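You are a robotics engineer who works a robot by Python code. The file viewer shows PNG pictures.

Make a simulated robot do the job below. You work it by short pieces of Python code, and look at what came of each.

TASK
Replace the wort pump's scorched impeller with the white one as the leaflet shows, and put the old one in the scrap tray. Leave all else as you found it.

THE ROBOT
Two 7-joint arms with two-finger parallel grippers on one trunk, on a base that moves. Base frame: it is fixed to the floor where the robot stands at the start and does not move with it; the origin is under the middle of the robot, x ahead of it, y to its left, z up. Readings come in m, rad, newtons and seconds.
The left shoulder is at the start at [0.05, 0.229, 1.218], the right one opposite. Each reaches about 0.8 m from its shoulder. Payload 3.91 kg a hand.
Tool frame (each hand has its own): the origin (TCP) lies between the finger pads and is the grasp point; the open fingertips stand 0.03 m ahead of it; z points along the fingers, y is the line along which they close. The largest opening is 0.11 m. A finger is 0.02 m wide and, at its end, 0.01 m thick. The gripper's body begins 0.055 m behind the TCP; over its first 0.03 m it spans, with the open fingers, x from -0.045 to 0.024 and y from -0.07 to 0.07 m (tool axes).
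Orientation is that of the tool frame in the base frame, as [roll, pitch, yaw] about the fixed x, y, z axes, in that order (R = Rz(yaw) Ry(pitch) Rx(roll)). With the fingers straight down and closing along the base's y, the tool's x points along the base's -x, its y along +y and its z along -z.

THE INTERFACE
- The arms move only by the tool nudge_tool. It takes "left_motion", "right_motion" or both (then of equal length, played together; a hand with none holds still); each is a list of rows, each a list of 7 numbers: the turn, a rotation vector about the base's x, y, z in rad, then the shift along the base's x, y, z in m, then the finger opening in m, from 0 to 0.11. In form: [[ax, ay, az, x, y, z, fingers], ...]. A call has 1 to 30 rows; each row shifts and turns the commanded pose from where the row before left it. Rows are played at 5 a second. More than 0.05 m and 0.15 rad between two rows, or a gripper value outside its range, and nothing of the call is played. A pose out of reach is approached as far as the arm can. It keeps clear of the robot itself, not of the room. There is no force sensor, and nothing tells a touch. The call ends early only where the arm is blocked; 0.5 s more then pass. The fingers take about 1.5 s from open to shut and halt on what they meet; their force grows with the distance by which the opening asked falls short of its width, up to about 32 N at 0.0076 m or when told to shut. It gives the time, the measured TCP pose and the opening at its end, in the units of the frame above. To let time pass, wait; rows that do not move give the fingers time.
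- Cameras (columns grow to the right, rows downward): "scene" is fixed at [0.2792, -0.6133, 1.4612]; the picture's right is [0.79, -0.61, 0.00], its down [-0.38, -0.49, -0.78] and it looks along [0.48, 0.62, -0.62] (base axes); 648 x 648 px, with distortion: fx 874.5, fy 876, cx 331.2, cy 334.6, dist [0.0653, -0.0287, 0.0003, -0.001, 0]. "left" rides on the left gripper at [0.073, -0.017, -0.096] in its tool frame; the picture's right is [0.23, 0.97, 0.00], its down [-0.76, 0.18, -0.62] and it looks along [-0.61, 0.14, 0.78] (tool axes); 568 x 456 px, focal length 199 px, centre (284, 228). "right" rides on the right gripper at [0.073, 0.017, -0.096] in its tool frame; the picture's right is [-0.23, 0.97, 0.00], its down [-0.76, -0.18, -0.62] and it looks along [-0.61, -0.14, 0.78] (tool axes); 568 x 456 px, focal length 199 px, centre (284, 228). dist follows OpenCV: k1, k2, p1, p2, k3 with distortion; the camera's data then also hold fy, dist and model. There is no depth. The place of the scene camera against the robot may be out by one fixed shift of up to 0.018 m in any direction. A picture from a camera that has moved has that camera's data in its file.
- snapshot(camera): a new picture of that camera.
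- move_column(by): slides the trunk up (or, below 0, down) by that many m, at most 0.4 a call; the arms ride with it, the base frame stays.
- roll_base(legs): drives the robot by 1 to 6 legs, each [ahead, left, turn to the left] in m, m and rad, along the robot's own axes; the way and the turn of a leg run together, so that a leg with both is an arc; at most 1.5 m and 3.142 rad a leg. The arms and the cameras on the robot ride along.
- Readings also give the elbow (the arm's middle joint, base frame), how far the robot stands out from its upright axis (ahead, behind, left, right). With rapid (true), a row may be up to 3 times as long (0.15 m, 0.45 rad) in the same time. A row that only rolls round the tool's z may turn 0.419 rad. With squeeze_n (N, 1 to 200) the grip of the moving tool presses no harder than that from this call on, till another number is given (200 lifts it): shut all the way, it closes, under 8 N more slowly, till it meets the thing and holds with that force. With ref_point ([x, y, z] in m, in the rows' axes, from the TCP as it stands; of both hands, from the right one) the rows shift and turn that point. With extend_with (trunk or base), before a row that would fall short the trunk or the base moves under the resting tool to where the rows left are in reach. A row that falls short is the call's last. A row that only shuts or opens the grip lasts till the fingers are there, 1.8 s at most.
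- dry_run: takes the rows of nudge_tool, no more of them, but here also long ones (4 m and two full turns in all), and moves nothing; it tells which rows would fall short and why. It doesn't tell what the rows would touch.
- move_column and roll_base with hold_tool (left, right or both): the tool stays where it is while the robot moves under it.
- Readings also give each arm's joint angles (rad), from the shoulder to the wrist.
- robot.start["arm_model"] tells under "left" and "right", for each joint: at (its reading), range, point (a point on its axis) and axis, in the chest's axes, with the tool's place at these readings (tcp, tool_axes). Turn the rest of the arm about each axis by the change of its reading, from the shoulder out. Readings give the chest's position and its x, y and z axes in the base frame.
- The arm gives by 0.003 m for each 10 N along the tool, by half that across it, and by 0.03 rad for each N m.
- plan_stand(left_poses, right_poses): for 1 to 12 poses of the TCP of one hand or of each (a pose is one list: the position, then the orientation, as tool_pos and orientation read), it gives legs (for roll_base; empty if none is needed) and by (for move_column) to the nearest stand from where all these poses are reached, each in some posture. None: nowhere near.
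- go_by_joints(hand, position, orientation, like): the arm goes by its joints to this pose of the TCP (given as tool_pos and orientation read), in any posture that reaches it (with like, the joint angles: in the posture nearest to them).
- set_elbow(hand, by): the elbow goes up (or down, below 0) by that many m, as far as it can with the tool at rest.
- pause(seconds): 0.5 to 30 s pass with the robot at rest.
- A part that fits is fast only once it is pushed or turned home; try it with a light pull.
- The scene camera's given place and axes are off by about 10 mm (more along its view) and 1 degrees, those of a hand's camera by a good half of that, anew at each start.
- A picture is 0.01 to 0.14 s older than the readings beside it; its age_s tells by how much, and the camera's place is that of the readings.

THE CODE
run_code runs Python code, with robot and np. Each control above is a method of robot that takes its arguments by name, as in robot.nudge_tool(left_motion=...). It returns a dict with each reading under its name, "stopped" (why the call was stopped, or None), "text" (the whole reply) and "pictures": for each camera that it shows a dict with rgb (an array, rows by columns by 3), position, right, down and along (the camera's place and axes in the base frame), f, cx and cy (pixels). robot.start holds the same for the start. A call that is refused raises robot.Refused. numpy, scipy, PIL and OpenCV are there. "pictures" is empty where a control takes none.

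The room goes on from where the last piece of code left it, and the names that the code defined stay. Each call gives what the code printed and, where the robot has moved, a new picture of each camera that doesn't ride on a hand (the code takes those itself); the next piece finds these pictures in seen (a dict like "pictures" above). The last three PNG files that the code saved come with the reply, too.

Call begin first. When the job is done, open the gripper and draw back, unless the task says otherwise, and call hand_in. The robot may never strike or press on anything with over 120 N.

Request:
begin()

```text
The code runs in /workdir/runs/start0.
time: 0.0
left_tool_pos: [0.4788, 0.0288, 1.1746]
left_orientation: [-3.141, -0.001, 3.141]
left_finger_gap: 0.1098
left_joint angles: [2.346, 0.103, -2.255, 1.379, -0.668, 1.312, -2.274]
left_elbow: [0.2796, 0.2452, 1.4292]
right_tool_pos: [0.3668, -0.311, 1.1097]
right_orientation: [3.14, 0.0, 3.141]
right_finger_gap: 0.1101
right_joint angles: [1.115, 1.157, -0.742, 2.105, -1.518, 2.011, -2.257]
right_elbow: [0.1811, -0.5084, 1.1682]
trunk travel left (down, up): [-0.438, 0.065]
robot x, y, heading: [-0.0012, -0.0017, -0.003]
stands out: [0.528, 0.295, 0.315, 0.579]
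chest position: [-0.0006, -0.0005, 1.2181]
chest axes: [[1.0, 0.0, 0.0], [0.0, 1.0, 0.0], [0.0, 0.0, 1.0]]
at 0 s; pictures: scene
```

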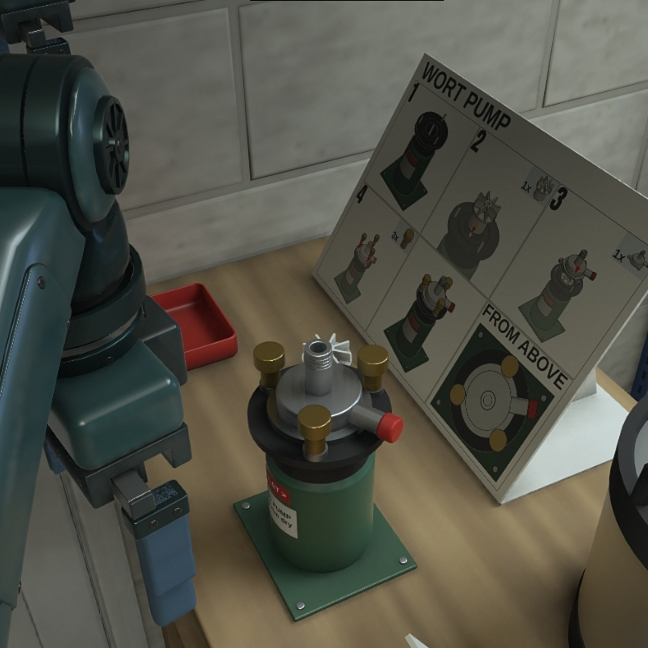

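```python
from PIL import Image
import cv2, json
print({k:(v if k not in('pictures','text') else None) for k,v in robot.start.items()})
def save(p,name,scale=1):
    im=Image.fromarray(p['rgb'])
    if scale!=1: im=im.resize((int(im.width*scale),int(im.height*scale)),Image.LANCZOS)
    im.save(name)
sc=robot.start['pictures']['scene']
print({k:v for k,v in sc.items() if k!='rgb'})
L=robot.snapshot(camera='left'); R=robot.snapshot(camera='right')
print(L['text'])
pl=L['pictures']['left']; pr=R['pictures']['right']
print({k:v for k,v in pl.items() if k!='rgb'})
save(pl,'l.png',2); save(pr,'r.png',2)
Image.fromarray(sc['rgb'][40:520,300:648]).resize((348*3,480*3),Image.LANCZOS).save('leaf.png')
```

```text
{'stopped': None, 'text': None, 'time': 0.0, 'left_tool_pos': [0.4788, 0.0288, 1.1746], 'left_orientation': [-3.141, -0.001, 3.141], 'left_finger_gap': 0.1098, 'left_joint angles': [2.346, 0.103, -2.255, 1.379, -0.668, 1.312, -2.274], 'left_elbow': [0.2796, 0.2452, 1.4292], 'right_tool_pos': [0.3668, -0.311, 1.1097], 'right_orientation': [3.14, 0.0, 3.141], 'right_finger_gap': 0.1101, 'right_joint angles': [1.115, 1.157, -0.742, 2.105, -1.518, 2.011, -2.257], 'right_elbow': [0.1811, -0.5084, 1.1682], 'trunk travel left (down, up)': [-0.438, 0.065], 'robot x, y, heading': [-0.0012, -0.0017, -0.003], 'stands out': [0.528, 0.295, 0.315, 0.579], 'chest position': [-0.0006, -0.0005, 1.2181], 'chest axes': [[1.0, 0.0, 0.0], [0.0, 1.0, 0.0], [0.0, 0.0, 1.0]], 'pictures': None, 'arm_model': {'left': {'at': [2.34625, 0.10332, -2.25409, 1.37968, -0.66864, 1.31249, -2.27364], 'range': [[-1.15192, 2.96706], [-0.40143, 2.56563], [-2.56563, 2.56563], [0.03491, 2.51327], [-2.86234, 2.86234], [-2.00713, 2.00713], [-3.00197, 3.00197]], 'point': [[0.05, 0.1646, 0.0], [0.05, 0.229, 0.0], [0.1161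, 0.2386, 0.0648], [0.2802, 0.2455, 0.2079], [0.3522, 0.1797, 0.1986], [0.4797, 0.0292, 0.1465], [0.4797, 0.0292, 0.0915]], 'axis': [[0.0, -1.0, 0.0], [-0.7, 0.0, 0.7142], [-0.7103, -0.1031, -0.6963], [0.4964, 0.628, -0.5994], [-0.6249, 0.7377, 0.2554], [0.763, 0.6464, -0.0001], [0.0001, 0.0, 1.0]], 'slides': [False, False, False, False, False, False, False], 'tcp': [0.4797, 0.0292, -0.0435], 'tool_axes': [[-1.0, 0.0, 0.0001], [0.0, 1.0, 0.0], [-0.0001, 0.0, -1.0]]}, 'right': {'at': [1.11579, 1.15785, -0.74124, 2.10434, -1.51791, 2.00992, -2.25723], 'range': [[-1.15192, 2.96706], [-0.40143, 2.56563], [-2.56563, 2.56563], [0.03491, 2.51327], [-2.86234, 2.86234], [-2.00713, 2.00713], [-3.00197, 3.00197]], 'point': [[0.05, -0.1646, 0.0], [0.05, -0.229, 0.0], [0.0835, -0.3142, -0.0164], [0.1794, -0.5075, -0.0469], [0.2496, -0.4534, -0.005], [0.3667, -0.3108, 0.0819], [0.3667, -0.3107, 0.0269]], 'axis': [[0.0, -1.0, 0.0], [-0.4395, 0.0, -0.8983], [0.3605, -0.9159, -0.1764], [-0.3102, -0.2961, 0.9034], [0.574, 0.6992, 0.4262], [-0.7732, 0.6342, 0.0009], [0.0, 0.0014, -1.0]], 'slides': [False, False, False, False, False, False, False], 'tcp': [0.3667, -0.3105, -0.1081], 'tool_axes': [[-1.0, 0.0005, 0.0], [0.0005, 1.0, 0.0014], [0.0, 0.0014, -1.0]]}}}
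{'position': array([ 0.2792, -0.6133,  1.4612]), 'right': array([ 0.7914, -0.6113,  0.    ]), 'down': array([-0.3789, -0.4906, -0.7847]), 'along': array([ 0.4796,  0.621 , -0.6199]), 'f': 874.5, 'cx': 331.2, 'cy': 334.6, 'fy': 876.0, 'dist': array([ 0.0653, -0.0287,  0.0003, -0.001 ,  0.    ]), 'model': 'radial', 'age_s': 0.033}
taken
{'position': array([0.4072, 0.0119, 1.2703]), 'right': array([-0.2275,  0.9737, -0.0011]), 'down': array([0.7622, 0.1787, 0.6223]), 'along': array([ 0.6061,  0.1408, -0.7828]), 'f': 199.2, 'cx': 284.0, 'cy': 228.0, 'age_s': 0.046}
at 0 s; pictures: l.png, r.png, leaf.png
```

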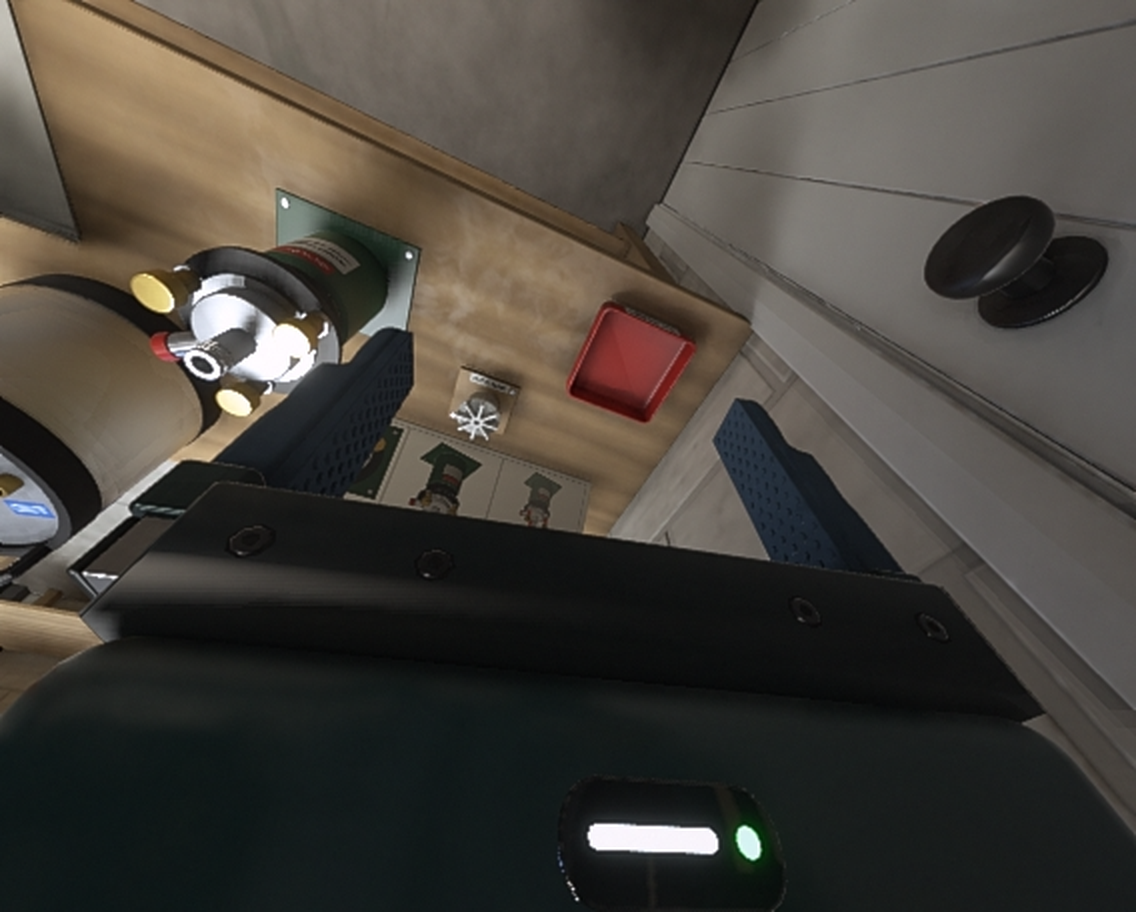

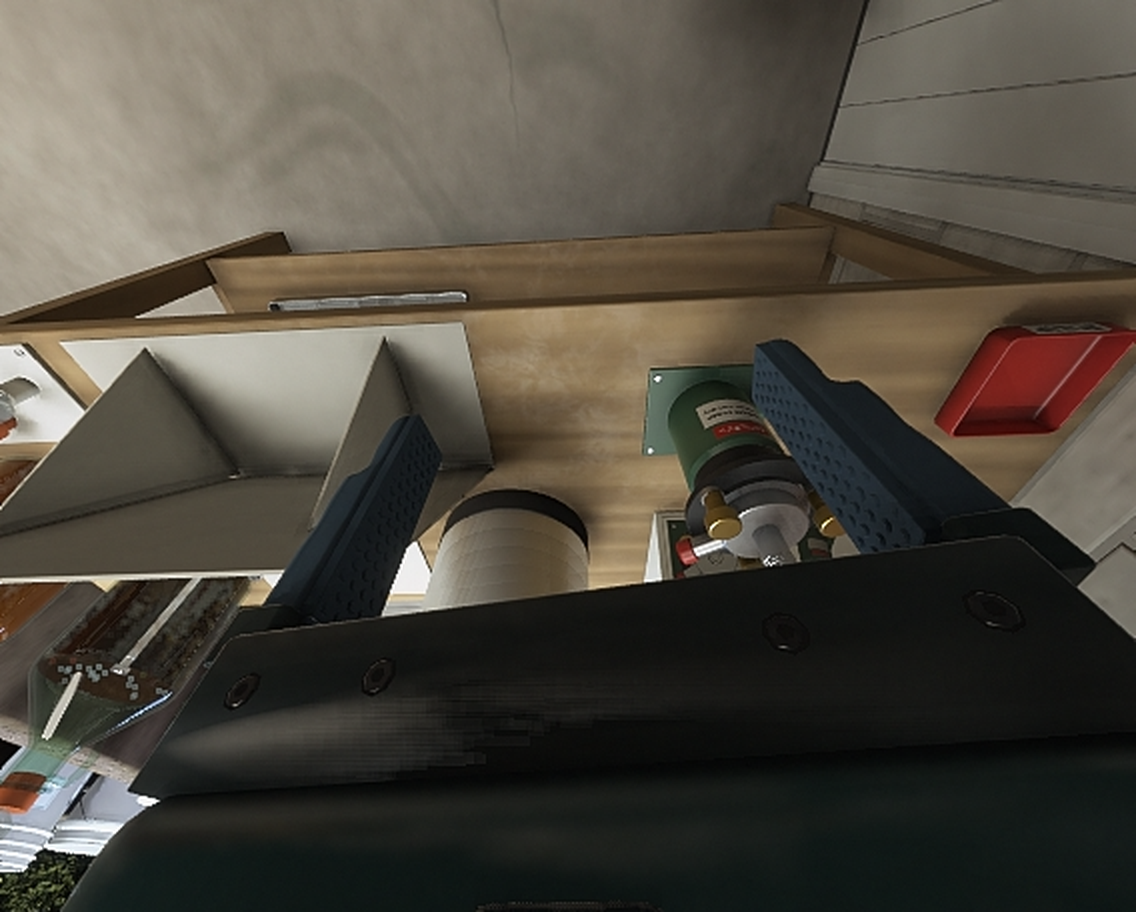

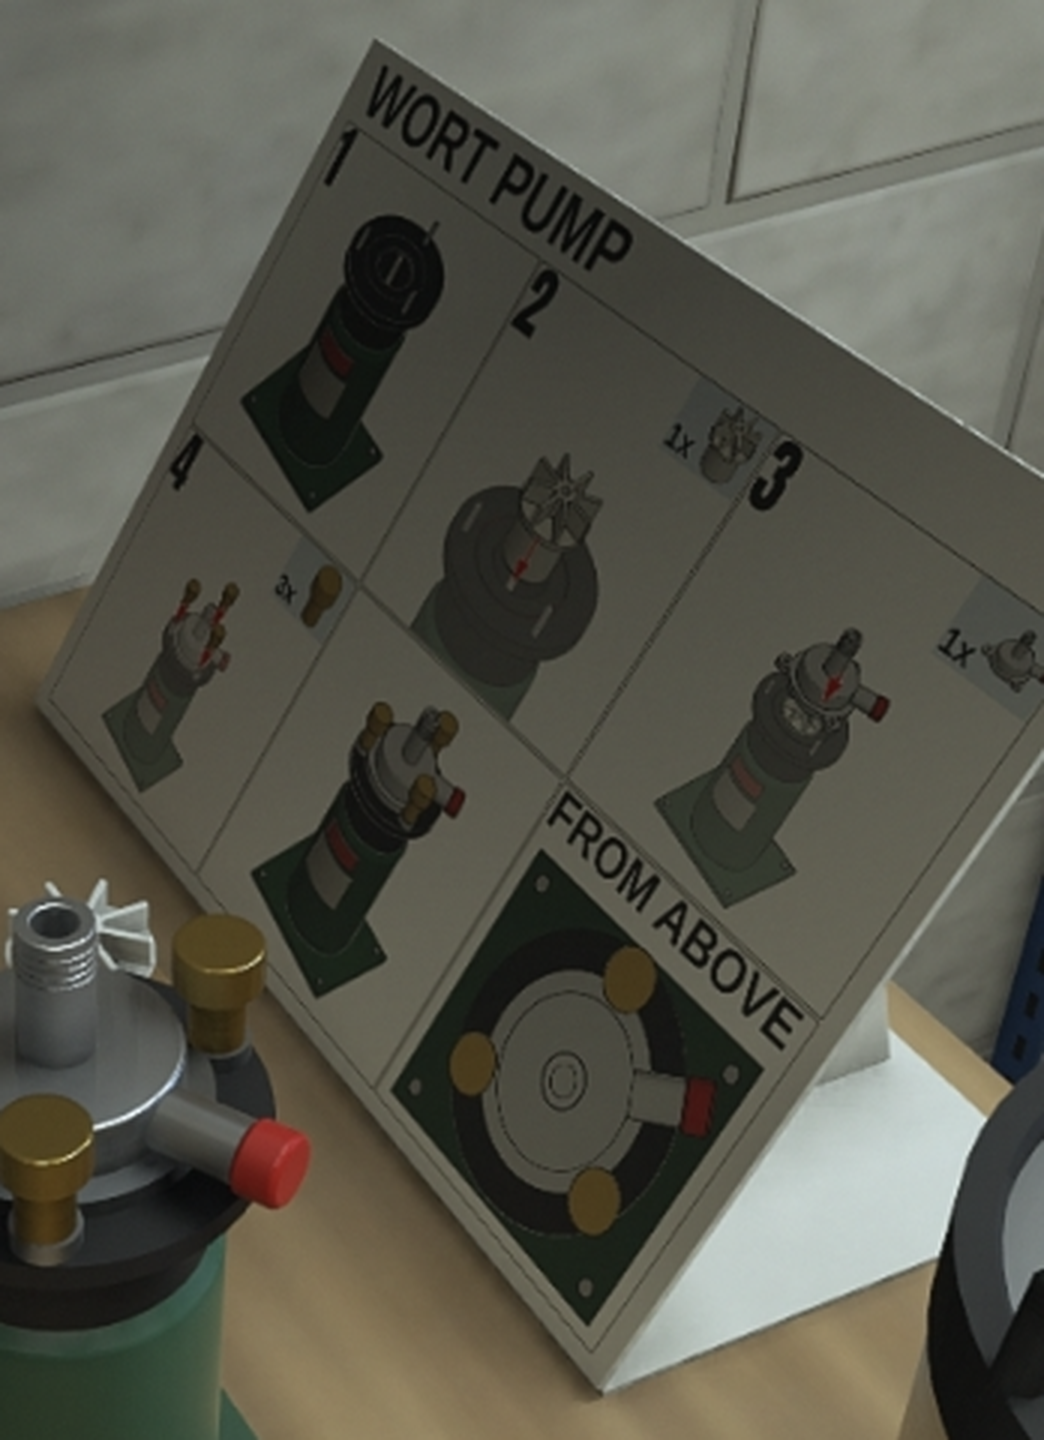

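```python
from scipy.spatial.transform import Rotation as Rot
def ray(p,u,v):
    if 'dist' in p and p.get('dist') is not None:
        K=np.array([[p['f'],0,p['cx']],[0,p.get('fy',p['f']),p['cy']],[0,0,1]])
        x,y=cv2.undistortPoints(np.array([[[u,v]]],float),K,np.array(p['dist'],float))[0,0]
    else:
        x=(u-p['cx'])/p['f']; y=(v-p['cy'])/p['f']
    d=x*np.array(p['right'])+y*np.array(p['down'])+np.array(p['along'])
    return np.array(p['position'],float), d/np.linalg.norm(d)
def proj(p,X):
    X=np.atleast_2d(np.array(X,float))-np.array(p['position'])
    c=np.stack([X@np.array(p['right']),X@np.array(p['down']),X@np.array(p['along'])],1)
    if 'dist' in p and p.get('dist') is not None:
        K=np.array([[p['f'],0,p['cx']],[0,p.get('fy',p['f']),p['cy']],[0,0,1]])
        return cv2.projectPoints(c,np.zeros(3),np.zeros(3),K,np.array(p['dist'],float))[0][:,0]
    return np.stack([p['cx']+p['f']*c[:,0]/c[:,2],p['cy']+p['f']*c[:,1]/c[:,2]],1)
def tri(obs):
    A=np.zeros((3,3));b=np.zeros(3);rs=[]
    for p,u,v in obs:
        o,d=ray(p,u,v);M=np.eye(3)-np.outer(d,d);A+=M;b+=M@o;rs.append((o,d))
    X=np.linalg.solve(A,b)
    return X,[round(float(np.linalg.norm(np.cross(X-o,d))),4) for o,d in rs]
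def onz(p,u,v,z):
    o,d=ray(p,u,v);return o+d*(z-o[2])/d[2]
np.set_printoptions(precision=4,suppress=True)
print('inlet',tri([(sc,318,347),(pl,204/2,364/2)]))
print('knob near',tri([(sc,314,416),(pl,152/2,292/2),(pr,724/2,526/2)]))
print('knob left',tri([(sc,269,351),(pl,291/2,340/2)]))
print('knob far',tri([(sc,373,355),(pl,233/2,402/2)]))
print('plate screw',tri([(sc,300,606),(pl,285/2,203/2),(pr,657/2,379/2)]))
print('plate screw',tri([(sc,247,506),(pl,408/2,255/2)]))
print('imp',tri([(sc,329,349),(pl,476/2,419/2)]))
src=np.float32([[425,53],[700,232],[500,503],[313,274]])
# right top corner is outside; use inner grid
src=np.float32([[300+350/3,40+128/3],[300+779/3,40+428/3],[300+378/3,40+1085/3],[300+48/3,40+700/3]])
dst=np.float32([[50,100],[850,100],[850,900],[50,900]])
H=cv2.getPerspectiveTransform(src,dst)
w=cv2.warpPerspective(sc['rgb'],H,(1300,950),flags=cv2.INTER_CUBIC)
w=np.clip(w.astype(float)*2.2,0,255).astype(np.uint8)
Image.fromarray(w).save('leaf.png')
```

```text
inlet (array([ 0.5817, -0.1953,  1.033 ]), [0.009, 0.009])
knob near (array([ 0.5492, -0.231 ,  1.0055]), [0.0103, 0.0063, 0.0046])
knob left (array([ 0.5648, -0.1509,  1.0091]), [0.0092, 0.0092])
knob far (array([ 0.6294, -0.2057,  1.0074]), [0.009, 0.009])
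plate screw (array([ 0.5214, -0.2454,  0.8143]), [0.0087, 0.0042, 0.0047])
plate screw (array([ 0.5441, -0.1297,  0.82  ]), [0.0081, 0.0081])
imp (array([ 0.709 , -0.0384,  0.862 ]), [0.0133, 0.0133])
at 0 s; pictures: leaf.png
```

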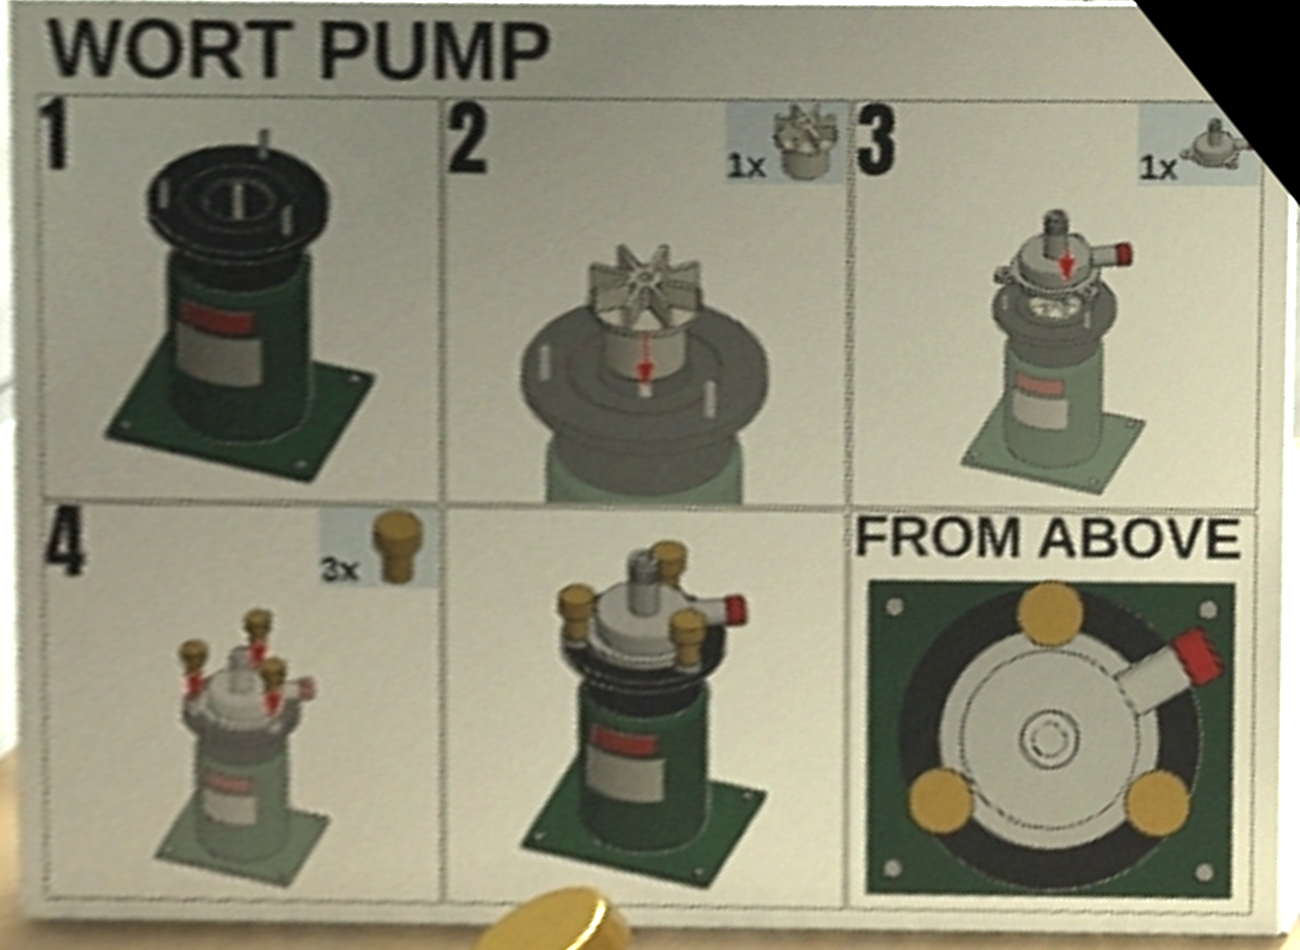

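```python
zt=0.812
for n,(u,v) in dict(leafL=(313,276),leafR=(500,503),foot=(630,440),kettle=(572,610),tray=(237,355),wall=(320,238),wall2=(150,285),edge=(190,620),stand=(408,636)).items():
    print(n,onz(sc,u,v,zt))
for n,(u,v) in dict(trayA=(610,303),trayB=(694,343),trayC=(647,420),trayD=(568,390),corner=(750,322),leafL=(590,480),edge=(620,255),edge2=(100,25),stand=(80,240),kettle=(218,410),spare1=(462,367),spare2=(520,386)).items():
    print('L',n,onz(pl,u/2,v/2,zt+(0.025 if 'tray' in n else 0)))
for n,(u,v) in dict(stand1=(463,323),stand2=(494,468),kettle=(515,490),kettleL=(443,530),kettleR=(588,530),edge=(600,305)).items():
    print('R',n,onz(pr,u/2,v/2,zt))
print(ray(pl,495,125), ray(pl,521,140))
print('floor wall', onz(pl,330,100,0),onz(pl,378,0,0))
print(robot.dry_run(right_motion=[[0,0,0,0.2,0.11,0.02,0.11]])['text'])
```

```text
leafL [0.8381 0.1493 0.812 ]
leafR [ 0.7507 -0.268   0.812 ]
foot [ 0.9187 -0.2903  0.812 ]
kettle [ 0.7131 -0.3868  0.812 ]
tray [0.6715 0.0738 0.812 ]
wall [0.9014 0.2178 0.812 ]
wall2 [0.6599 0.2607 0.812 ]
edge [ 0.4506 -0.1968  0.812 ]
stand [ 0.5858 -0.3207  0.812 ]
L trayA [0.5299 0.086  0.837 ]
L trayB [0.5508 0.1916 0.837 ]
L trayC [0.6613 0.1759 0.837 ]
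L trayD [0.6419 0.0663 0.837 ]
L corner [0.5207 0.2545 0.812 ]
L leafL [0.8004 0.1382 0.812 ]
L edge [0.4874 0.0862 0.812 ]
L edge2 [ 0.4226 -0.365   0.812 ]
L stand [ 0.6003 -0.4587  0.812 ]
L kettle [ 0.7926 -0.3828  0.812 ]
L spare1 [ 0.6541 -0.0668  0.812 ]
L spare2 [0.6639 0.0078 0.812 ]
R stand1 [ 0.4107 -0.4276  0.812 ]
R stand2 [ 0.5977 -0.4621  0.812 ]
R kettle [ 0.6414 -0.4476  0.812 ]
R kettleL [ 0.6947 -0.5769  0.812 ]
R kettleR [ 0.7441 -0.3672  0.812 ]
R edge [ 0.4245 -0.291   0.812 ]
(array([0.4072, 0.0119, 1.2703]), array([-0.0188,  0.6985, -0.7153])) (array([0.4072, 0.0119, 1.2703]), array([-0.0008,  0.7553, -0.6554]))
floor wall [0.4757 0.2812 0.    ] [0.0898 0.348  0.    ]
every row is in reach
at 0 s; pictures: scene
```

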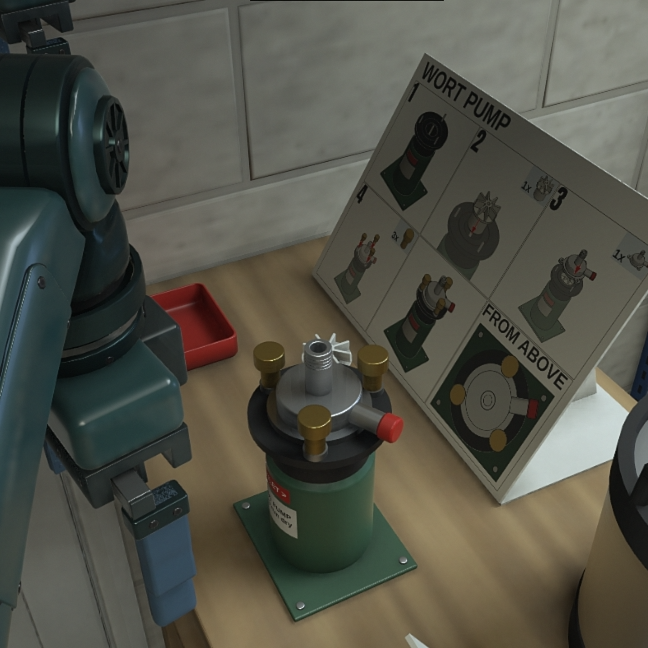

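```python
last=dict(robot.start)
def Rm(o): return Rot.from_euler('xyz',o).as_matrix()
RD=np.diag([-1.,1.,-1.])
def Rz(a): return Rot.from_euler('z',a).as_matrix()
def Ry(a): return Rot.from_euler('y',a).as_matrix()
def Rx(a): return Rot.from_euler('x',a).as_matrix()
def down(deg): return Rz(np.radians(deg))@RD
cmd={h:dict(p=np.array(last[h+'_tool_pos']),R=Rm(last[h+'_orientation']),g=0.11) for h in('left','right')}
def upd(r):
    for k,v in r.items():
        if k!='pictures': last[k]=v
    return r
def pose(h): return np.array(last[h+'_tool_pos']),Rm(last[h+'_orientation'])
def stat(h):
    p,R=pose(h); c=cmd[h]
    e=Rot.from_matrix(R@c['R'].T).as_rotvec()
    print(h,'t',last['time'],'pos',p,'err mm',np.round((p-c['p'])*1000,1),'rot err deg',np.round(np.degrees(e),2),'gap',last[h+'_finger_gap'],'stop',last.get('stopped'),'\n   q',last[h+'_joint angles'],'elbow',last[h+'_elbow'])
def mkrows(h,p=None,R=None,g=None,step=0.03,rstep=0.12,n=None):
    c=cmd[h]
    p=c['p'] if p is None else np.array(p,float); R=c['R'] if R is None else R; g=c['g'] if g is None else g
    dp=p-c['p']; rv=Rot.from_matrix(R@c['R'].T).as_rotvec()
    if n is None: n=max(1,int(np.ceil(np.linalg.norm(dp)/step-1e-9)),int(np.ceil(np.linalg.norm(rv)/rstep-1e-9)))
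    return [list(map(float,list(rv/n)+list(dp/n)+[g])) for i in range(n)]
def play(h,rows,quiet=False,**kw):
    r=None
    for i in range(0,len(rows),30):
        ch=rows[i:i+30]
        r=upd(robot.nudge_tool(**{h+'_motion':ch},**kw))
        for row in ch:
            cmd[h]['p']=cmd[h]['p']+np.array(row[3:6]); cmd[h]['R']=Rot.from_rotvec(row[:3]).as_matrix()@cmd[h]['R']; cmd[h]['g']=row[6]
        if r['stopped']:
            print('STOPPED',r['text']); stat(h)
            cmd[h]['p'],cmd[h]['R']=pose(h)
            raise RuntimeError('stopped')
    if not quiet: stat(h)
    return r
def go(h,p=None,R=None,g=None,step=0.03,rstep=0.12,n=None,quiet=False,**kw):
    return play(h,mkrows(h,p,R,g,step,rstep,n),quiet=quiet,**kw)
shots=[]
def snap(cam):
    r=robot.snapshot(camera=cam); p=dict(r['pictures'][cam]); p['cam']=cam
    if cam!='scene': p['tp'],p['tR']=pose(cam); p['gap']=last[cam+'_finger_gap']
    p['id']=len(shots); shots.append(p); return p
def show(p,name,box=None,scale=2,gain=1.0,grid=True,marks=None,gamma=1.0):
    im=p['rgb']
    if box is None: box=(0,0,im.shape[1],im.shape[0])
    x0,y0,x1,y1=[int(b) for b in box]
    M=np.float32([[scale,0,-(x0-0.5)*scale-0.5],[0,scale,-(y0-0.5)*scale-0.5]])
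    c=cv2.warpAffine(im,M,(int((x1-x0)*scale),int((y1-y0)*scale)),flags=cv2.INTER_CUBIC)
    c=np.clip(255*((c.astype(float)*gain/255)**gamma),0,255).astype(np.uint8).copy()
    def T(u,v): return (int(round((u-x0+0.5)*scale-0.5)),int(round((v-y0+0.5)*scale-0.5)))
    if grid:
        st=50 if scale<3 else (20 if scale<6 else 10)
        for u in range((x0//st+1)*st,x1,st):
            a=T(u,y0)[0]; cv2.line(c,(a,0),(a,8),(0,255,255),1); cv2.putText(c,str(u),(a-14,20),0,0.4,(0,255,255),1)
        for v in range((y0//st+1)*st,y1,st):
            a=T(x0,v)[1]; cv2.line(c,(0,a),(8,a),(0,255,255),1); cv2.putText(c,str(v),(10,a+4),0,0.4,(0,255,255),1)
    if marks is not None:
        for u,v in marks:
            if np.isfinite(u) and abs(u)<5000 and abs(v)<5000: cv2.circle(c,T(u,v),1,(255,0,255),-1)
    if name: Image.fromarray(c).save(name)
    return c
go('right',[0.40,-0.27,1.15])
go('right',[0.56,-0.195,1.13])
a=snap('right'); show(a,'r.png'); print(a['position'],a['along'])
```

```text
right t 1.1 pos [ 0.4009 -0.2702  1.1508] err mm [ 0.9 -0.2  0.8] rot err deg [-0.06  0.11 -0.11] gap 0.1101 stop None 
   q [1.443, 0.998, -1.005, 1.962, -1.454, 2.019, -2.169] elbow [0.23, -0.48, 1.2081]
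right t 2.8 pos [ 0.5597 -0.1948  1.1293] err mm [-0.3  0.2 -0.7] rot err deg [-0.    0.17  0.18] gap 0.1101 stop None 
   q [1.7, 0.536, -1.463, 1.23, -1.52, 1.773, -2.435] elbow [0.3227, -0.3686, 1.2597]
[ 0.4882 -0.1769  1.2258] [ 0.6045 -0.1415 -0.7839]
at 3 s; pictures: scene, r.png
```

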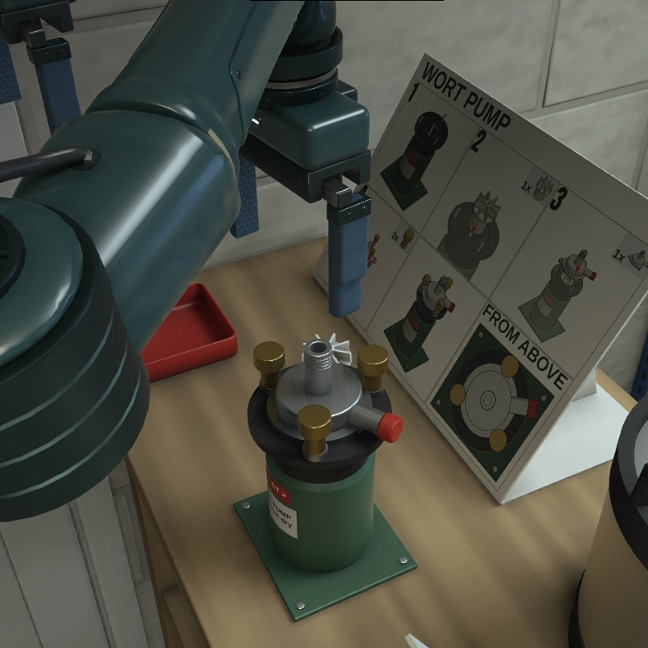

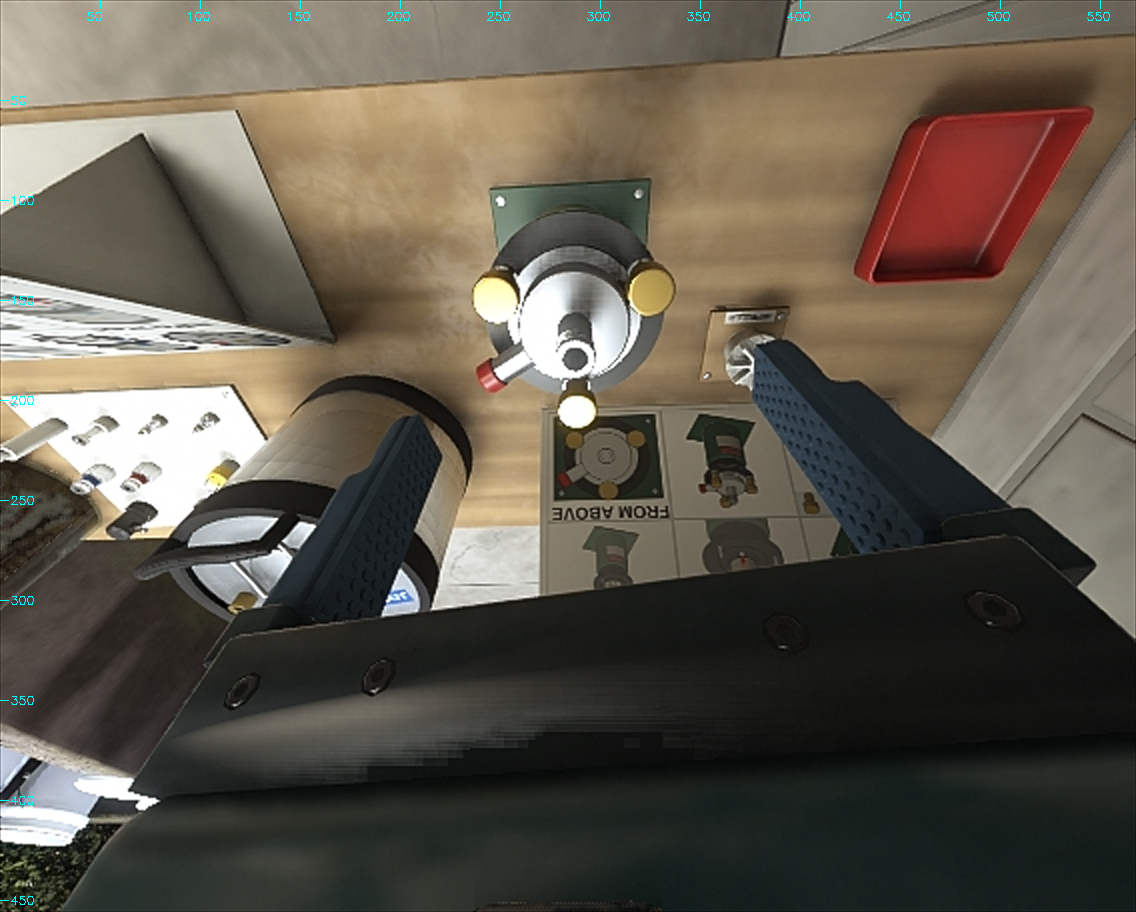

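```python
def P(p,yaw=0): return list(map(float,p))+list(map(float,Rot.from_matrix(down(yaw)).as_euler('xyz')))
pump=[0.58,-0.195]
print(tri([(sc,329,349),(pl,238,209.5),(a,374,179)]))
for name,kw in dict(
 L=dict(left_poses=[P([0.70,-0.035,0.86]),P([0.70,-0.035,0.95]),P([0.6,0.12,0.86]),P(pump+[0.97]),P(pump+[1.08])]),
 R=dict(right_poses=[P([0.70,-0.035,0.86]),P([0.70,-0.035,0.95]),P([0.58,0.11,0.86]),P(pump+[0.97]),P(pump+[1.08])]),
 R2=dict(right_poses=[P([0.63,-0.205,1.0]),P([0.63,-0.205,1.08]),P([0.55,-0.34,0.84]),P([0.55,-0.03,0.84])]),
 ).items():
    r=robot.plan_stand(**kw); print(name,r['text'])
print(last['stands out'], last['chest position'], last['robot x, y, heading'])
```

```text
(array([ 0.7025, -0.0403,  0.8619]), [0.0186, 0.0083, 0.0108])
L legs: [[0.15, -0.15, 0.0], [0.0, 0.0, -0.262]]
by: 0.0
R legs: [[0.15, 0.0, 0.0], [0.0, 0.0, 0.262]]
by: 0.0
R2 legs: [[0.15, 0.0, 0.0]]
by: 0.0
[0.609, 0.295, 0.314, 0.436] [0.0004, 0.0001, 1.221] [-0.0012, -0.0017, -0.003]
at 3 s; pictures: scene
```

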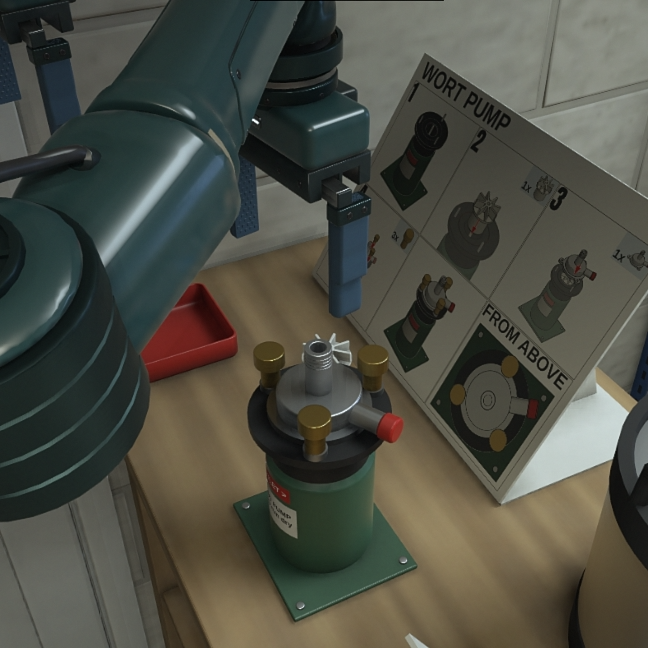

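```python
go('right',[0.53,-0.22,1.14],down(-90),rstep=0.15)
b=snap('right'); show(b,'r.png',gamma=0.7); print(b['position'],b['along'])
```

```text
right t 5.4 pos [ 0.53   -0.2204  1.1402] err mm [-0.  -0.4  0.2] rot err deg [ 0.11  0.21 -0.16] gap 0.1101 stop None 
   q [1.737, 0.667, -1.48, 1.395, -1.47, 1.782, -0.824] elbow [0.301, -0.405, 1.2659]
[ 0.5481 -0.1468  1.2361] [-0.1438 -0.6042 -0.7838]
at 5 s; pictures: scene, r.png
```

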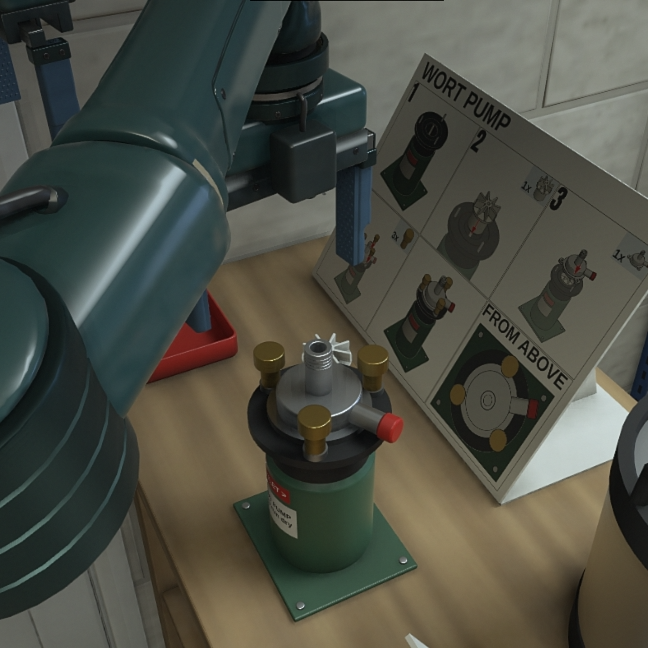

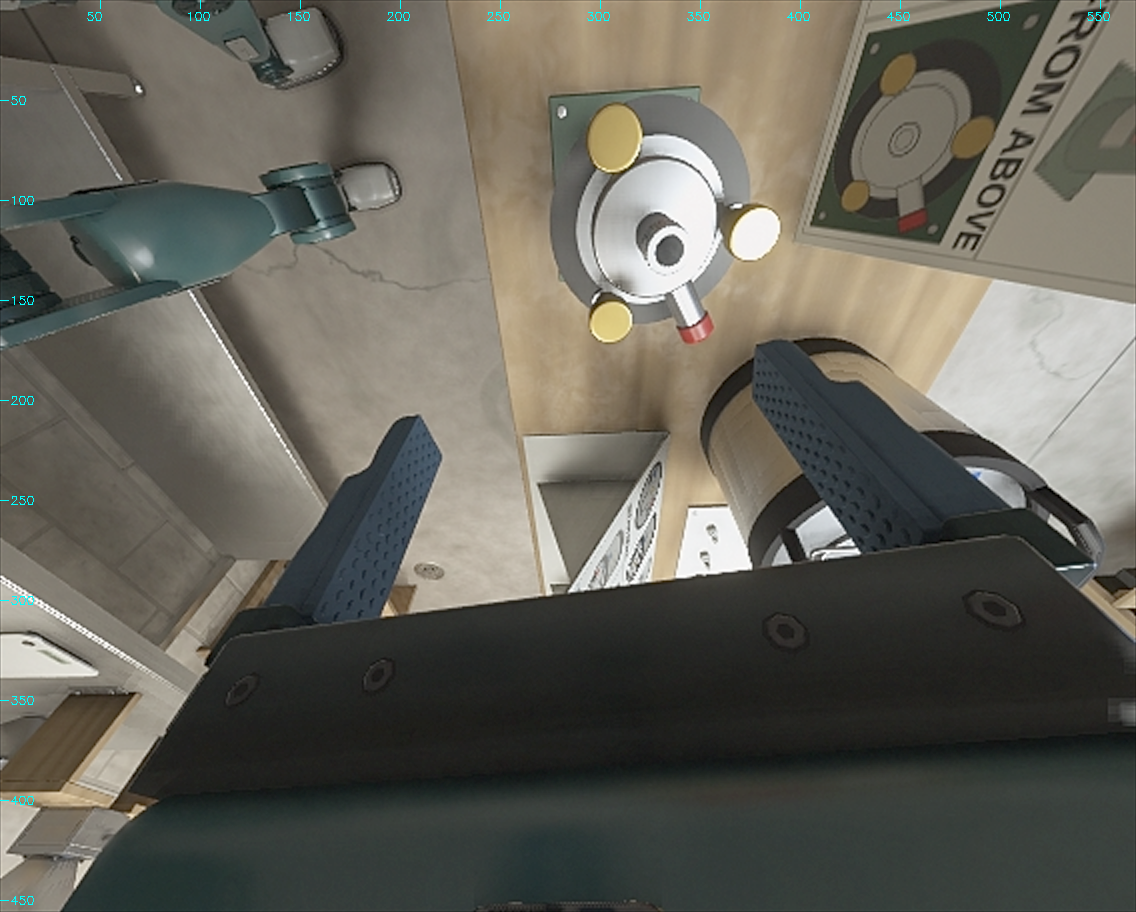

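```python
print('toe',onz(b,200,92,0.03),'edge',onz(b,223,0,zt),onz(b,270,295,zt),'counter',onz(b,160,250,0.0),onz(b,100,150,0.0))
print('stand top',tri([(sc,408,636),(pr,138,288)]))
rows=[[0,0,np.pi/2,-0.20,-0.08,-0.02,0.11],[0,0,0,-0.08,-0.05,-0.17,0.11],[0,0,0,-0.08,-0.03,-0.35,0.11]]
print(robot.dry_run(right_motion=rows)['text'])
go('right',[0.33,-0.30,1.12],down(0),rstep=0.15)
print(last['stands out'])
```

```text
toe [ 0.1159 -0.1333  0.03  ] edge [ 0.4806 -0.0504  0.812 ] [ 0.3473 -0.7702  0.812 ] counter [-0.784  -1.0919  0.    ] [-0.6252 -0.2598  0.    ]
stand top (array([ 0.4322, -0.4594,  1.1027]), [0.0154, 0.0154])
every row is in reach
right t 8.0 pos [ 0.3303 -0.2998  1.1186] err mm [ 0.3  0.2 -1.4] rot err deg [0.03 0.11 0.15] gap 0.1101 stop None 
   q [1.707, 1.319, -1.367, 2.231, -1.33, 1.812, -2.197] elbow [0.1479, -0.5254, 1.2328]
[0.528, 0.295, 0.315, 0.589]
at 8 s; pictures: scene
```

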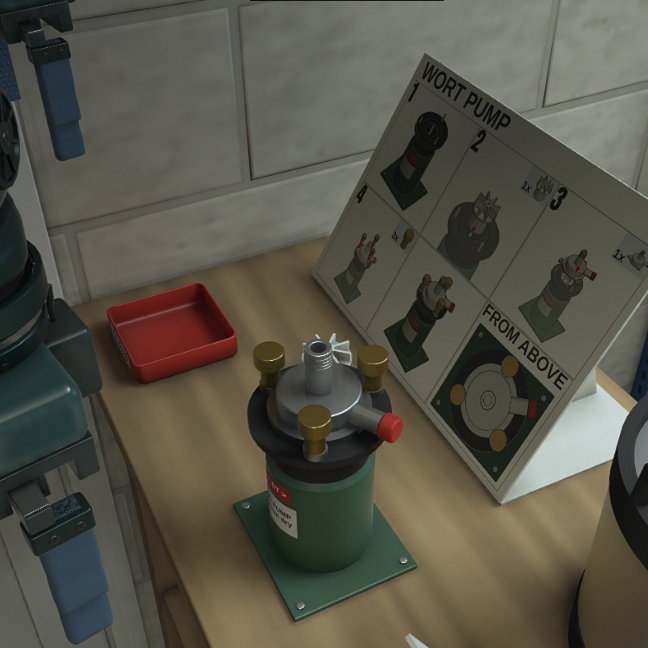

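```python
go('right',[0.25,-0.35,0.95])
go('right',[0.12,-0.36,0.62])
print(last['stands out'],last['chest position'])
c=snap('right'); show(c,'r.png',gamma=0.7,scale=1.5)
```

```text
right t 9.9 pos [ 0.2502 -0.3501  0.9481] err mm [ 0.2 -0.1 -1.9] rot err deg [ 0.09  0.06 -0.03] gap 0.1101 stop None 
   q [1.29, 1.7, -1.646, 2.443, -1.822, 1.318, -2.365] elbow [0.0291, -0.5394, 1.2194]
right t 12.7 pos [ 0.1202 -0.3588  0.6208] err mm [0.2 1.2 0.8] rot err deg [ 0.09  0.17 -0.03] gap 0.1101 stop None 
   q [0.311, 1.131, -1.749, 1.696, -2.857, 0.565, -1.735] elbow [0.0935, -0.502, 1.0742]
[0.528, 0.295, 0.315, 0.565] [-0.0, 0.0009, 1.2165]
at 13 s; pictures: scene, r.png
```

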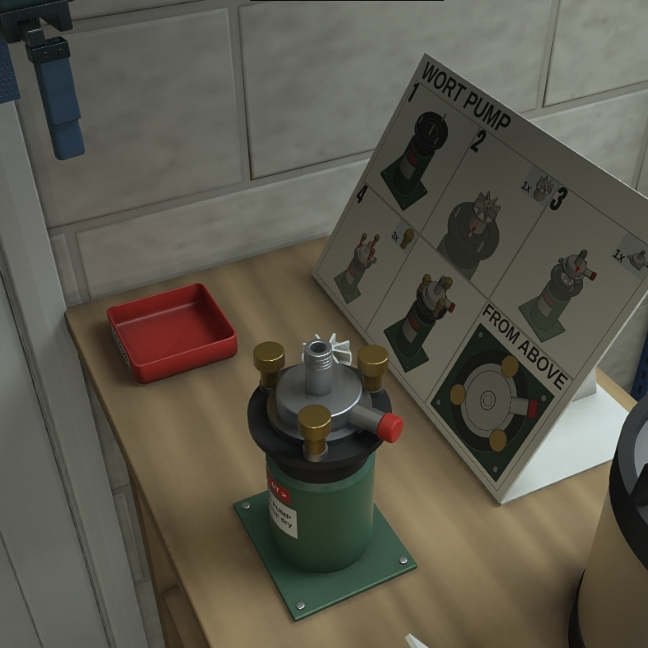

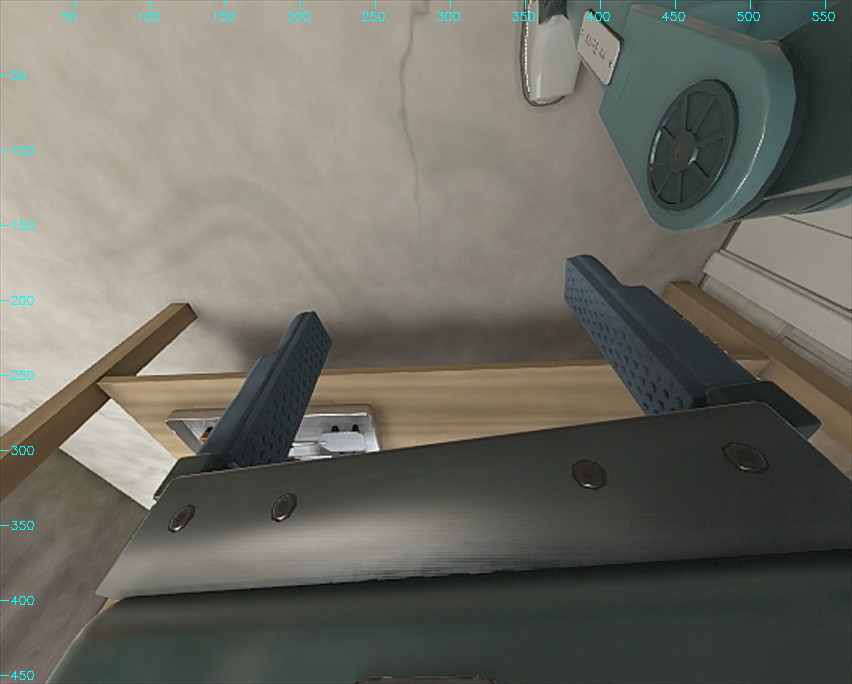

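```python
r=upd(robot.roll_base(legs=[[0.0,-0.23,0.0],[0.14,0.0,-0.12]])); print(r['text'])
for h in cmd: cmd[h]['p'],cmd[h]['R']=pose(h)
d=snap('left'); show(d,'l.png')
```

```text
time: 16.5
left_tool_pos: [0.6191, -0.2664, 1.1741]
left_orientation: [3.141, 0.001, 3.023]
left_finger_gap: 0.1098
left_joint angles: [2.347, 0.101, -2.257, 1.379, -0.665, 1.311, -2.276]
left_elbow: [0.4449, -0.0283, 1.4278]
right_tool_pos: [0.2171, -0.6098, 0.6205]
right_orientation: [3.139, -0.003, 3.022]
right_finger_gap: 0.1101
right_joint angles: [0.312, 1.131, -1.751, 1.696, -2.855, 0.565, -1.735]
right_elbow: [0.1717, -0.747, 1.0716]
trunk travel left (down, up): [-0.438, 0.065]
robot x, y, heading: [0.1413, -0.2396, -0.119]
stands out: [0.528, 0.295, 0.314, 0.565]
chest position: [0.1392, -0.2381, 1.2163]
chest axes: [[0.993, -0.1185, -0.0004], [0.1185, 0.993, 0.0001], [0.0004, -0.0001, 1.0]]
at 17 s; pictures: scene, l.png
```

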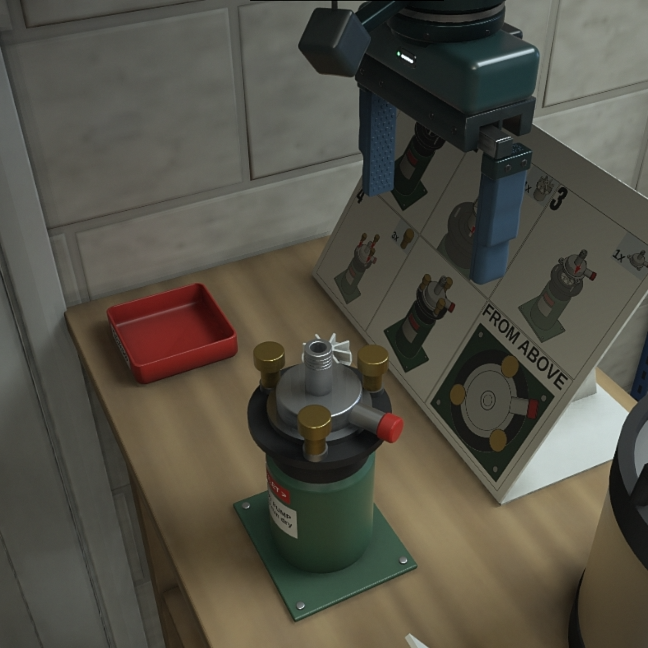

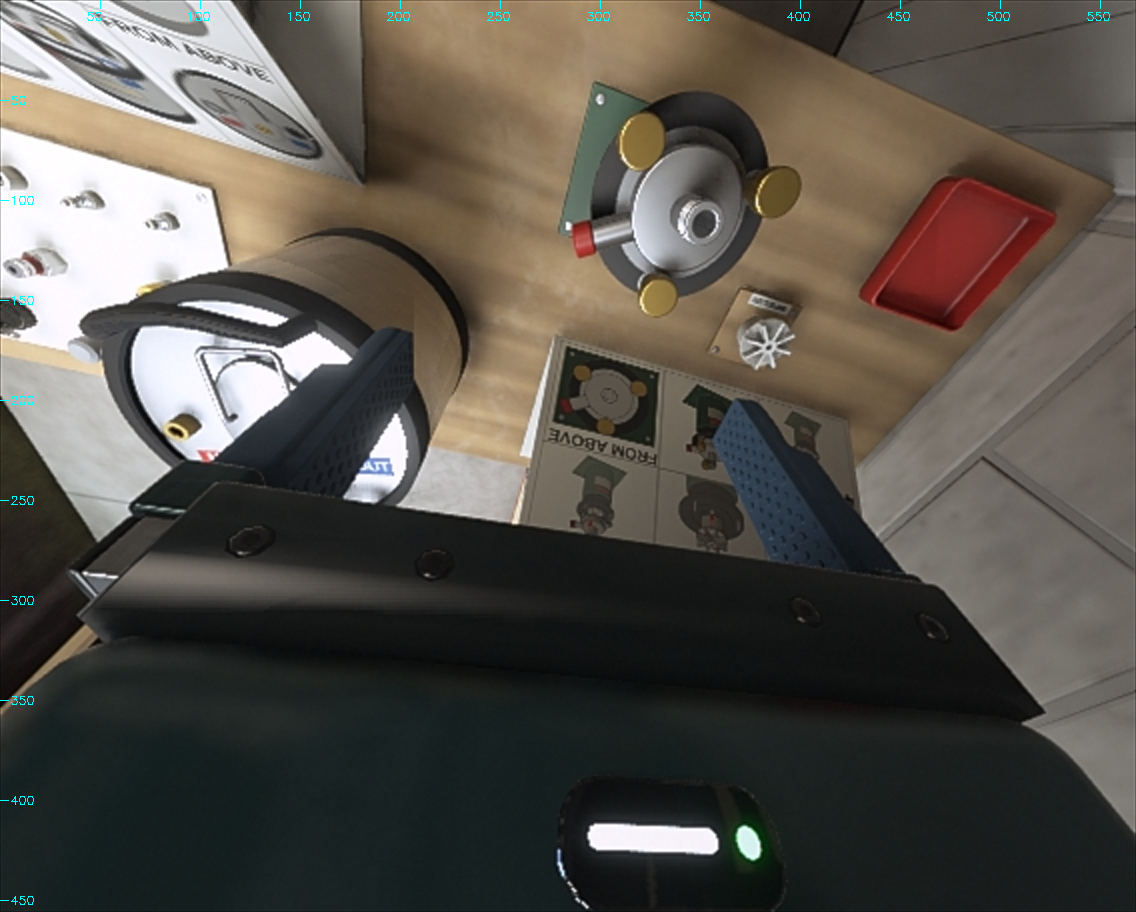

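```python
cal=[]
def still(h,n=2): play(h,[[0,0,0,0,0,0,cmd[h]['g']]]*n,quiet=True)
for p,yaw in [([0.58,-0.195,1.09],0),([0.58,-0.195,1.09],60),([0.58,-0.195,1.09],120),([0.58,-0.195,1.09],180),([0.58,-0.195,1.09],240),([0.58,-0.195,1.16],240),([0.56,-0.195,1.16],120),([0.52,-0.195,1.09],0)]:
    go('left',p,down(yaw),rstep=0.15); still('left')
    cal.append((snap('left'),snap('scene')))
ims=[show(c[0],None,box=(100,0,500,300),scale=1.5) for c in cal]
Image.fromarray(np.vstack([np.hstack(ims[0:2]),np.hstack(ims[2:4])])).save('a.png')
Image.fromarray(np.vstack([np.hstack(ims[4:6]),np.hstack(ims[6:8])])).save('b.png')
```

```text
left t 17.8 pos [ 0.5797 -0.1934  1.09  ] err mm [-0.3  1.6 -0. ] rot err deg [-0.15 -0.29  0.03] gap 0.1098 stop None 
   q [2.264, 0.393, -2.232, 1.812, -0.986, 1.141, -1.95] elbow [0.4594, 0.0573, 1.3931]
left t 20.1 pos [ 0.5794 -0.1947  1.0902] err mm [-0.6  0.3  0.2] rot err deg [ 0.   -0.11  0.19] gap 0.1098 stop None 
   q [2.257, 0.389, -2.227, 1.803, -0.983, 1.148, -0.902] elbow [0.4617, 0.0588, 1.3909]
left t 22.3 pos [ 0.5793 -0.1947  1.0897] err mm [-0.7  0.3 -0.3] rot err deg [-0.1   0.05  0.13] gap 0.1098 stop None 
   q [2.253, 0.389, -2.227, 1.803, -0.986, 1.148, 0.147] elbow [0.4611, 0.0574, 1.3935]
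left t 24.7 pos [ 0.5797 -0.1945  1.0897] err mm [-0.3  0.5 -0.3] rot err deg [-0.03  0.06 -0.06] gap 0.1098 stop None 
   q [2.255, 0.387, -2.229, 1.803, -0.984, 1.145, 1.189] elbow [0.4615, 0.0591, 1.3941]
left t 27.1 pos [ 0.5794 -0.1947  1.0899] err mm [-0.6  0.3 -0.1] rot err deg [-0.   -0.24 -0.07] gap 0.1098 stop None 
   q [2.269, 0.38, -2.243, 1.806, -0.974, 1.134, 2.234] elbow [0.4586, 0.053, 1.3959]
left t 28.7 pos [ 0.5784 -0.1957  1.1617] err mm [-1.6 -0.7  1.7] rot err deg [-0.   -0.24 -0.13] gap 0.1098 stop None 
   q [2.367, 0.403, -2.161, 1.735, -0.873, 1.304, 2.176] elbow [0.4361, 0.0659, 1.4178]
left t 32.3 pos [ 0.5604 -0.1947  1.1608] err mm [0.4 0.3 0.8] rot err deg [-0.05 -0.26 -0.22] gap 0.1098 stop None 
   q [2.112, 0.529, -1.808, 1.812, -1.112, 1.513, 0.281] elbow [0.4705, 0.0935, 1.3571]
left t 36.1 pos [ 0.5211 -0.1936  1.0904] err mm [1.1 1.4 0.4] rot err deg [-0.15 -0.17  0.03] gap 0.1098 stop None 
   q [1.848, 0.583, -1.669, 2.028, -1.339, 1.518, -1.595] elbow [0.4907, 0.1061, 1.289]
at 37 s; pictures: scene, a.png, b.png
```

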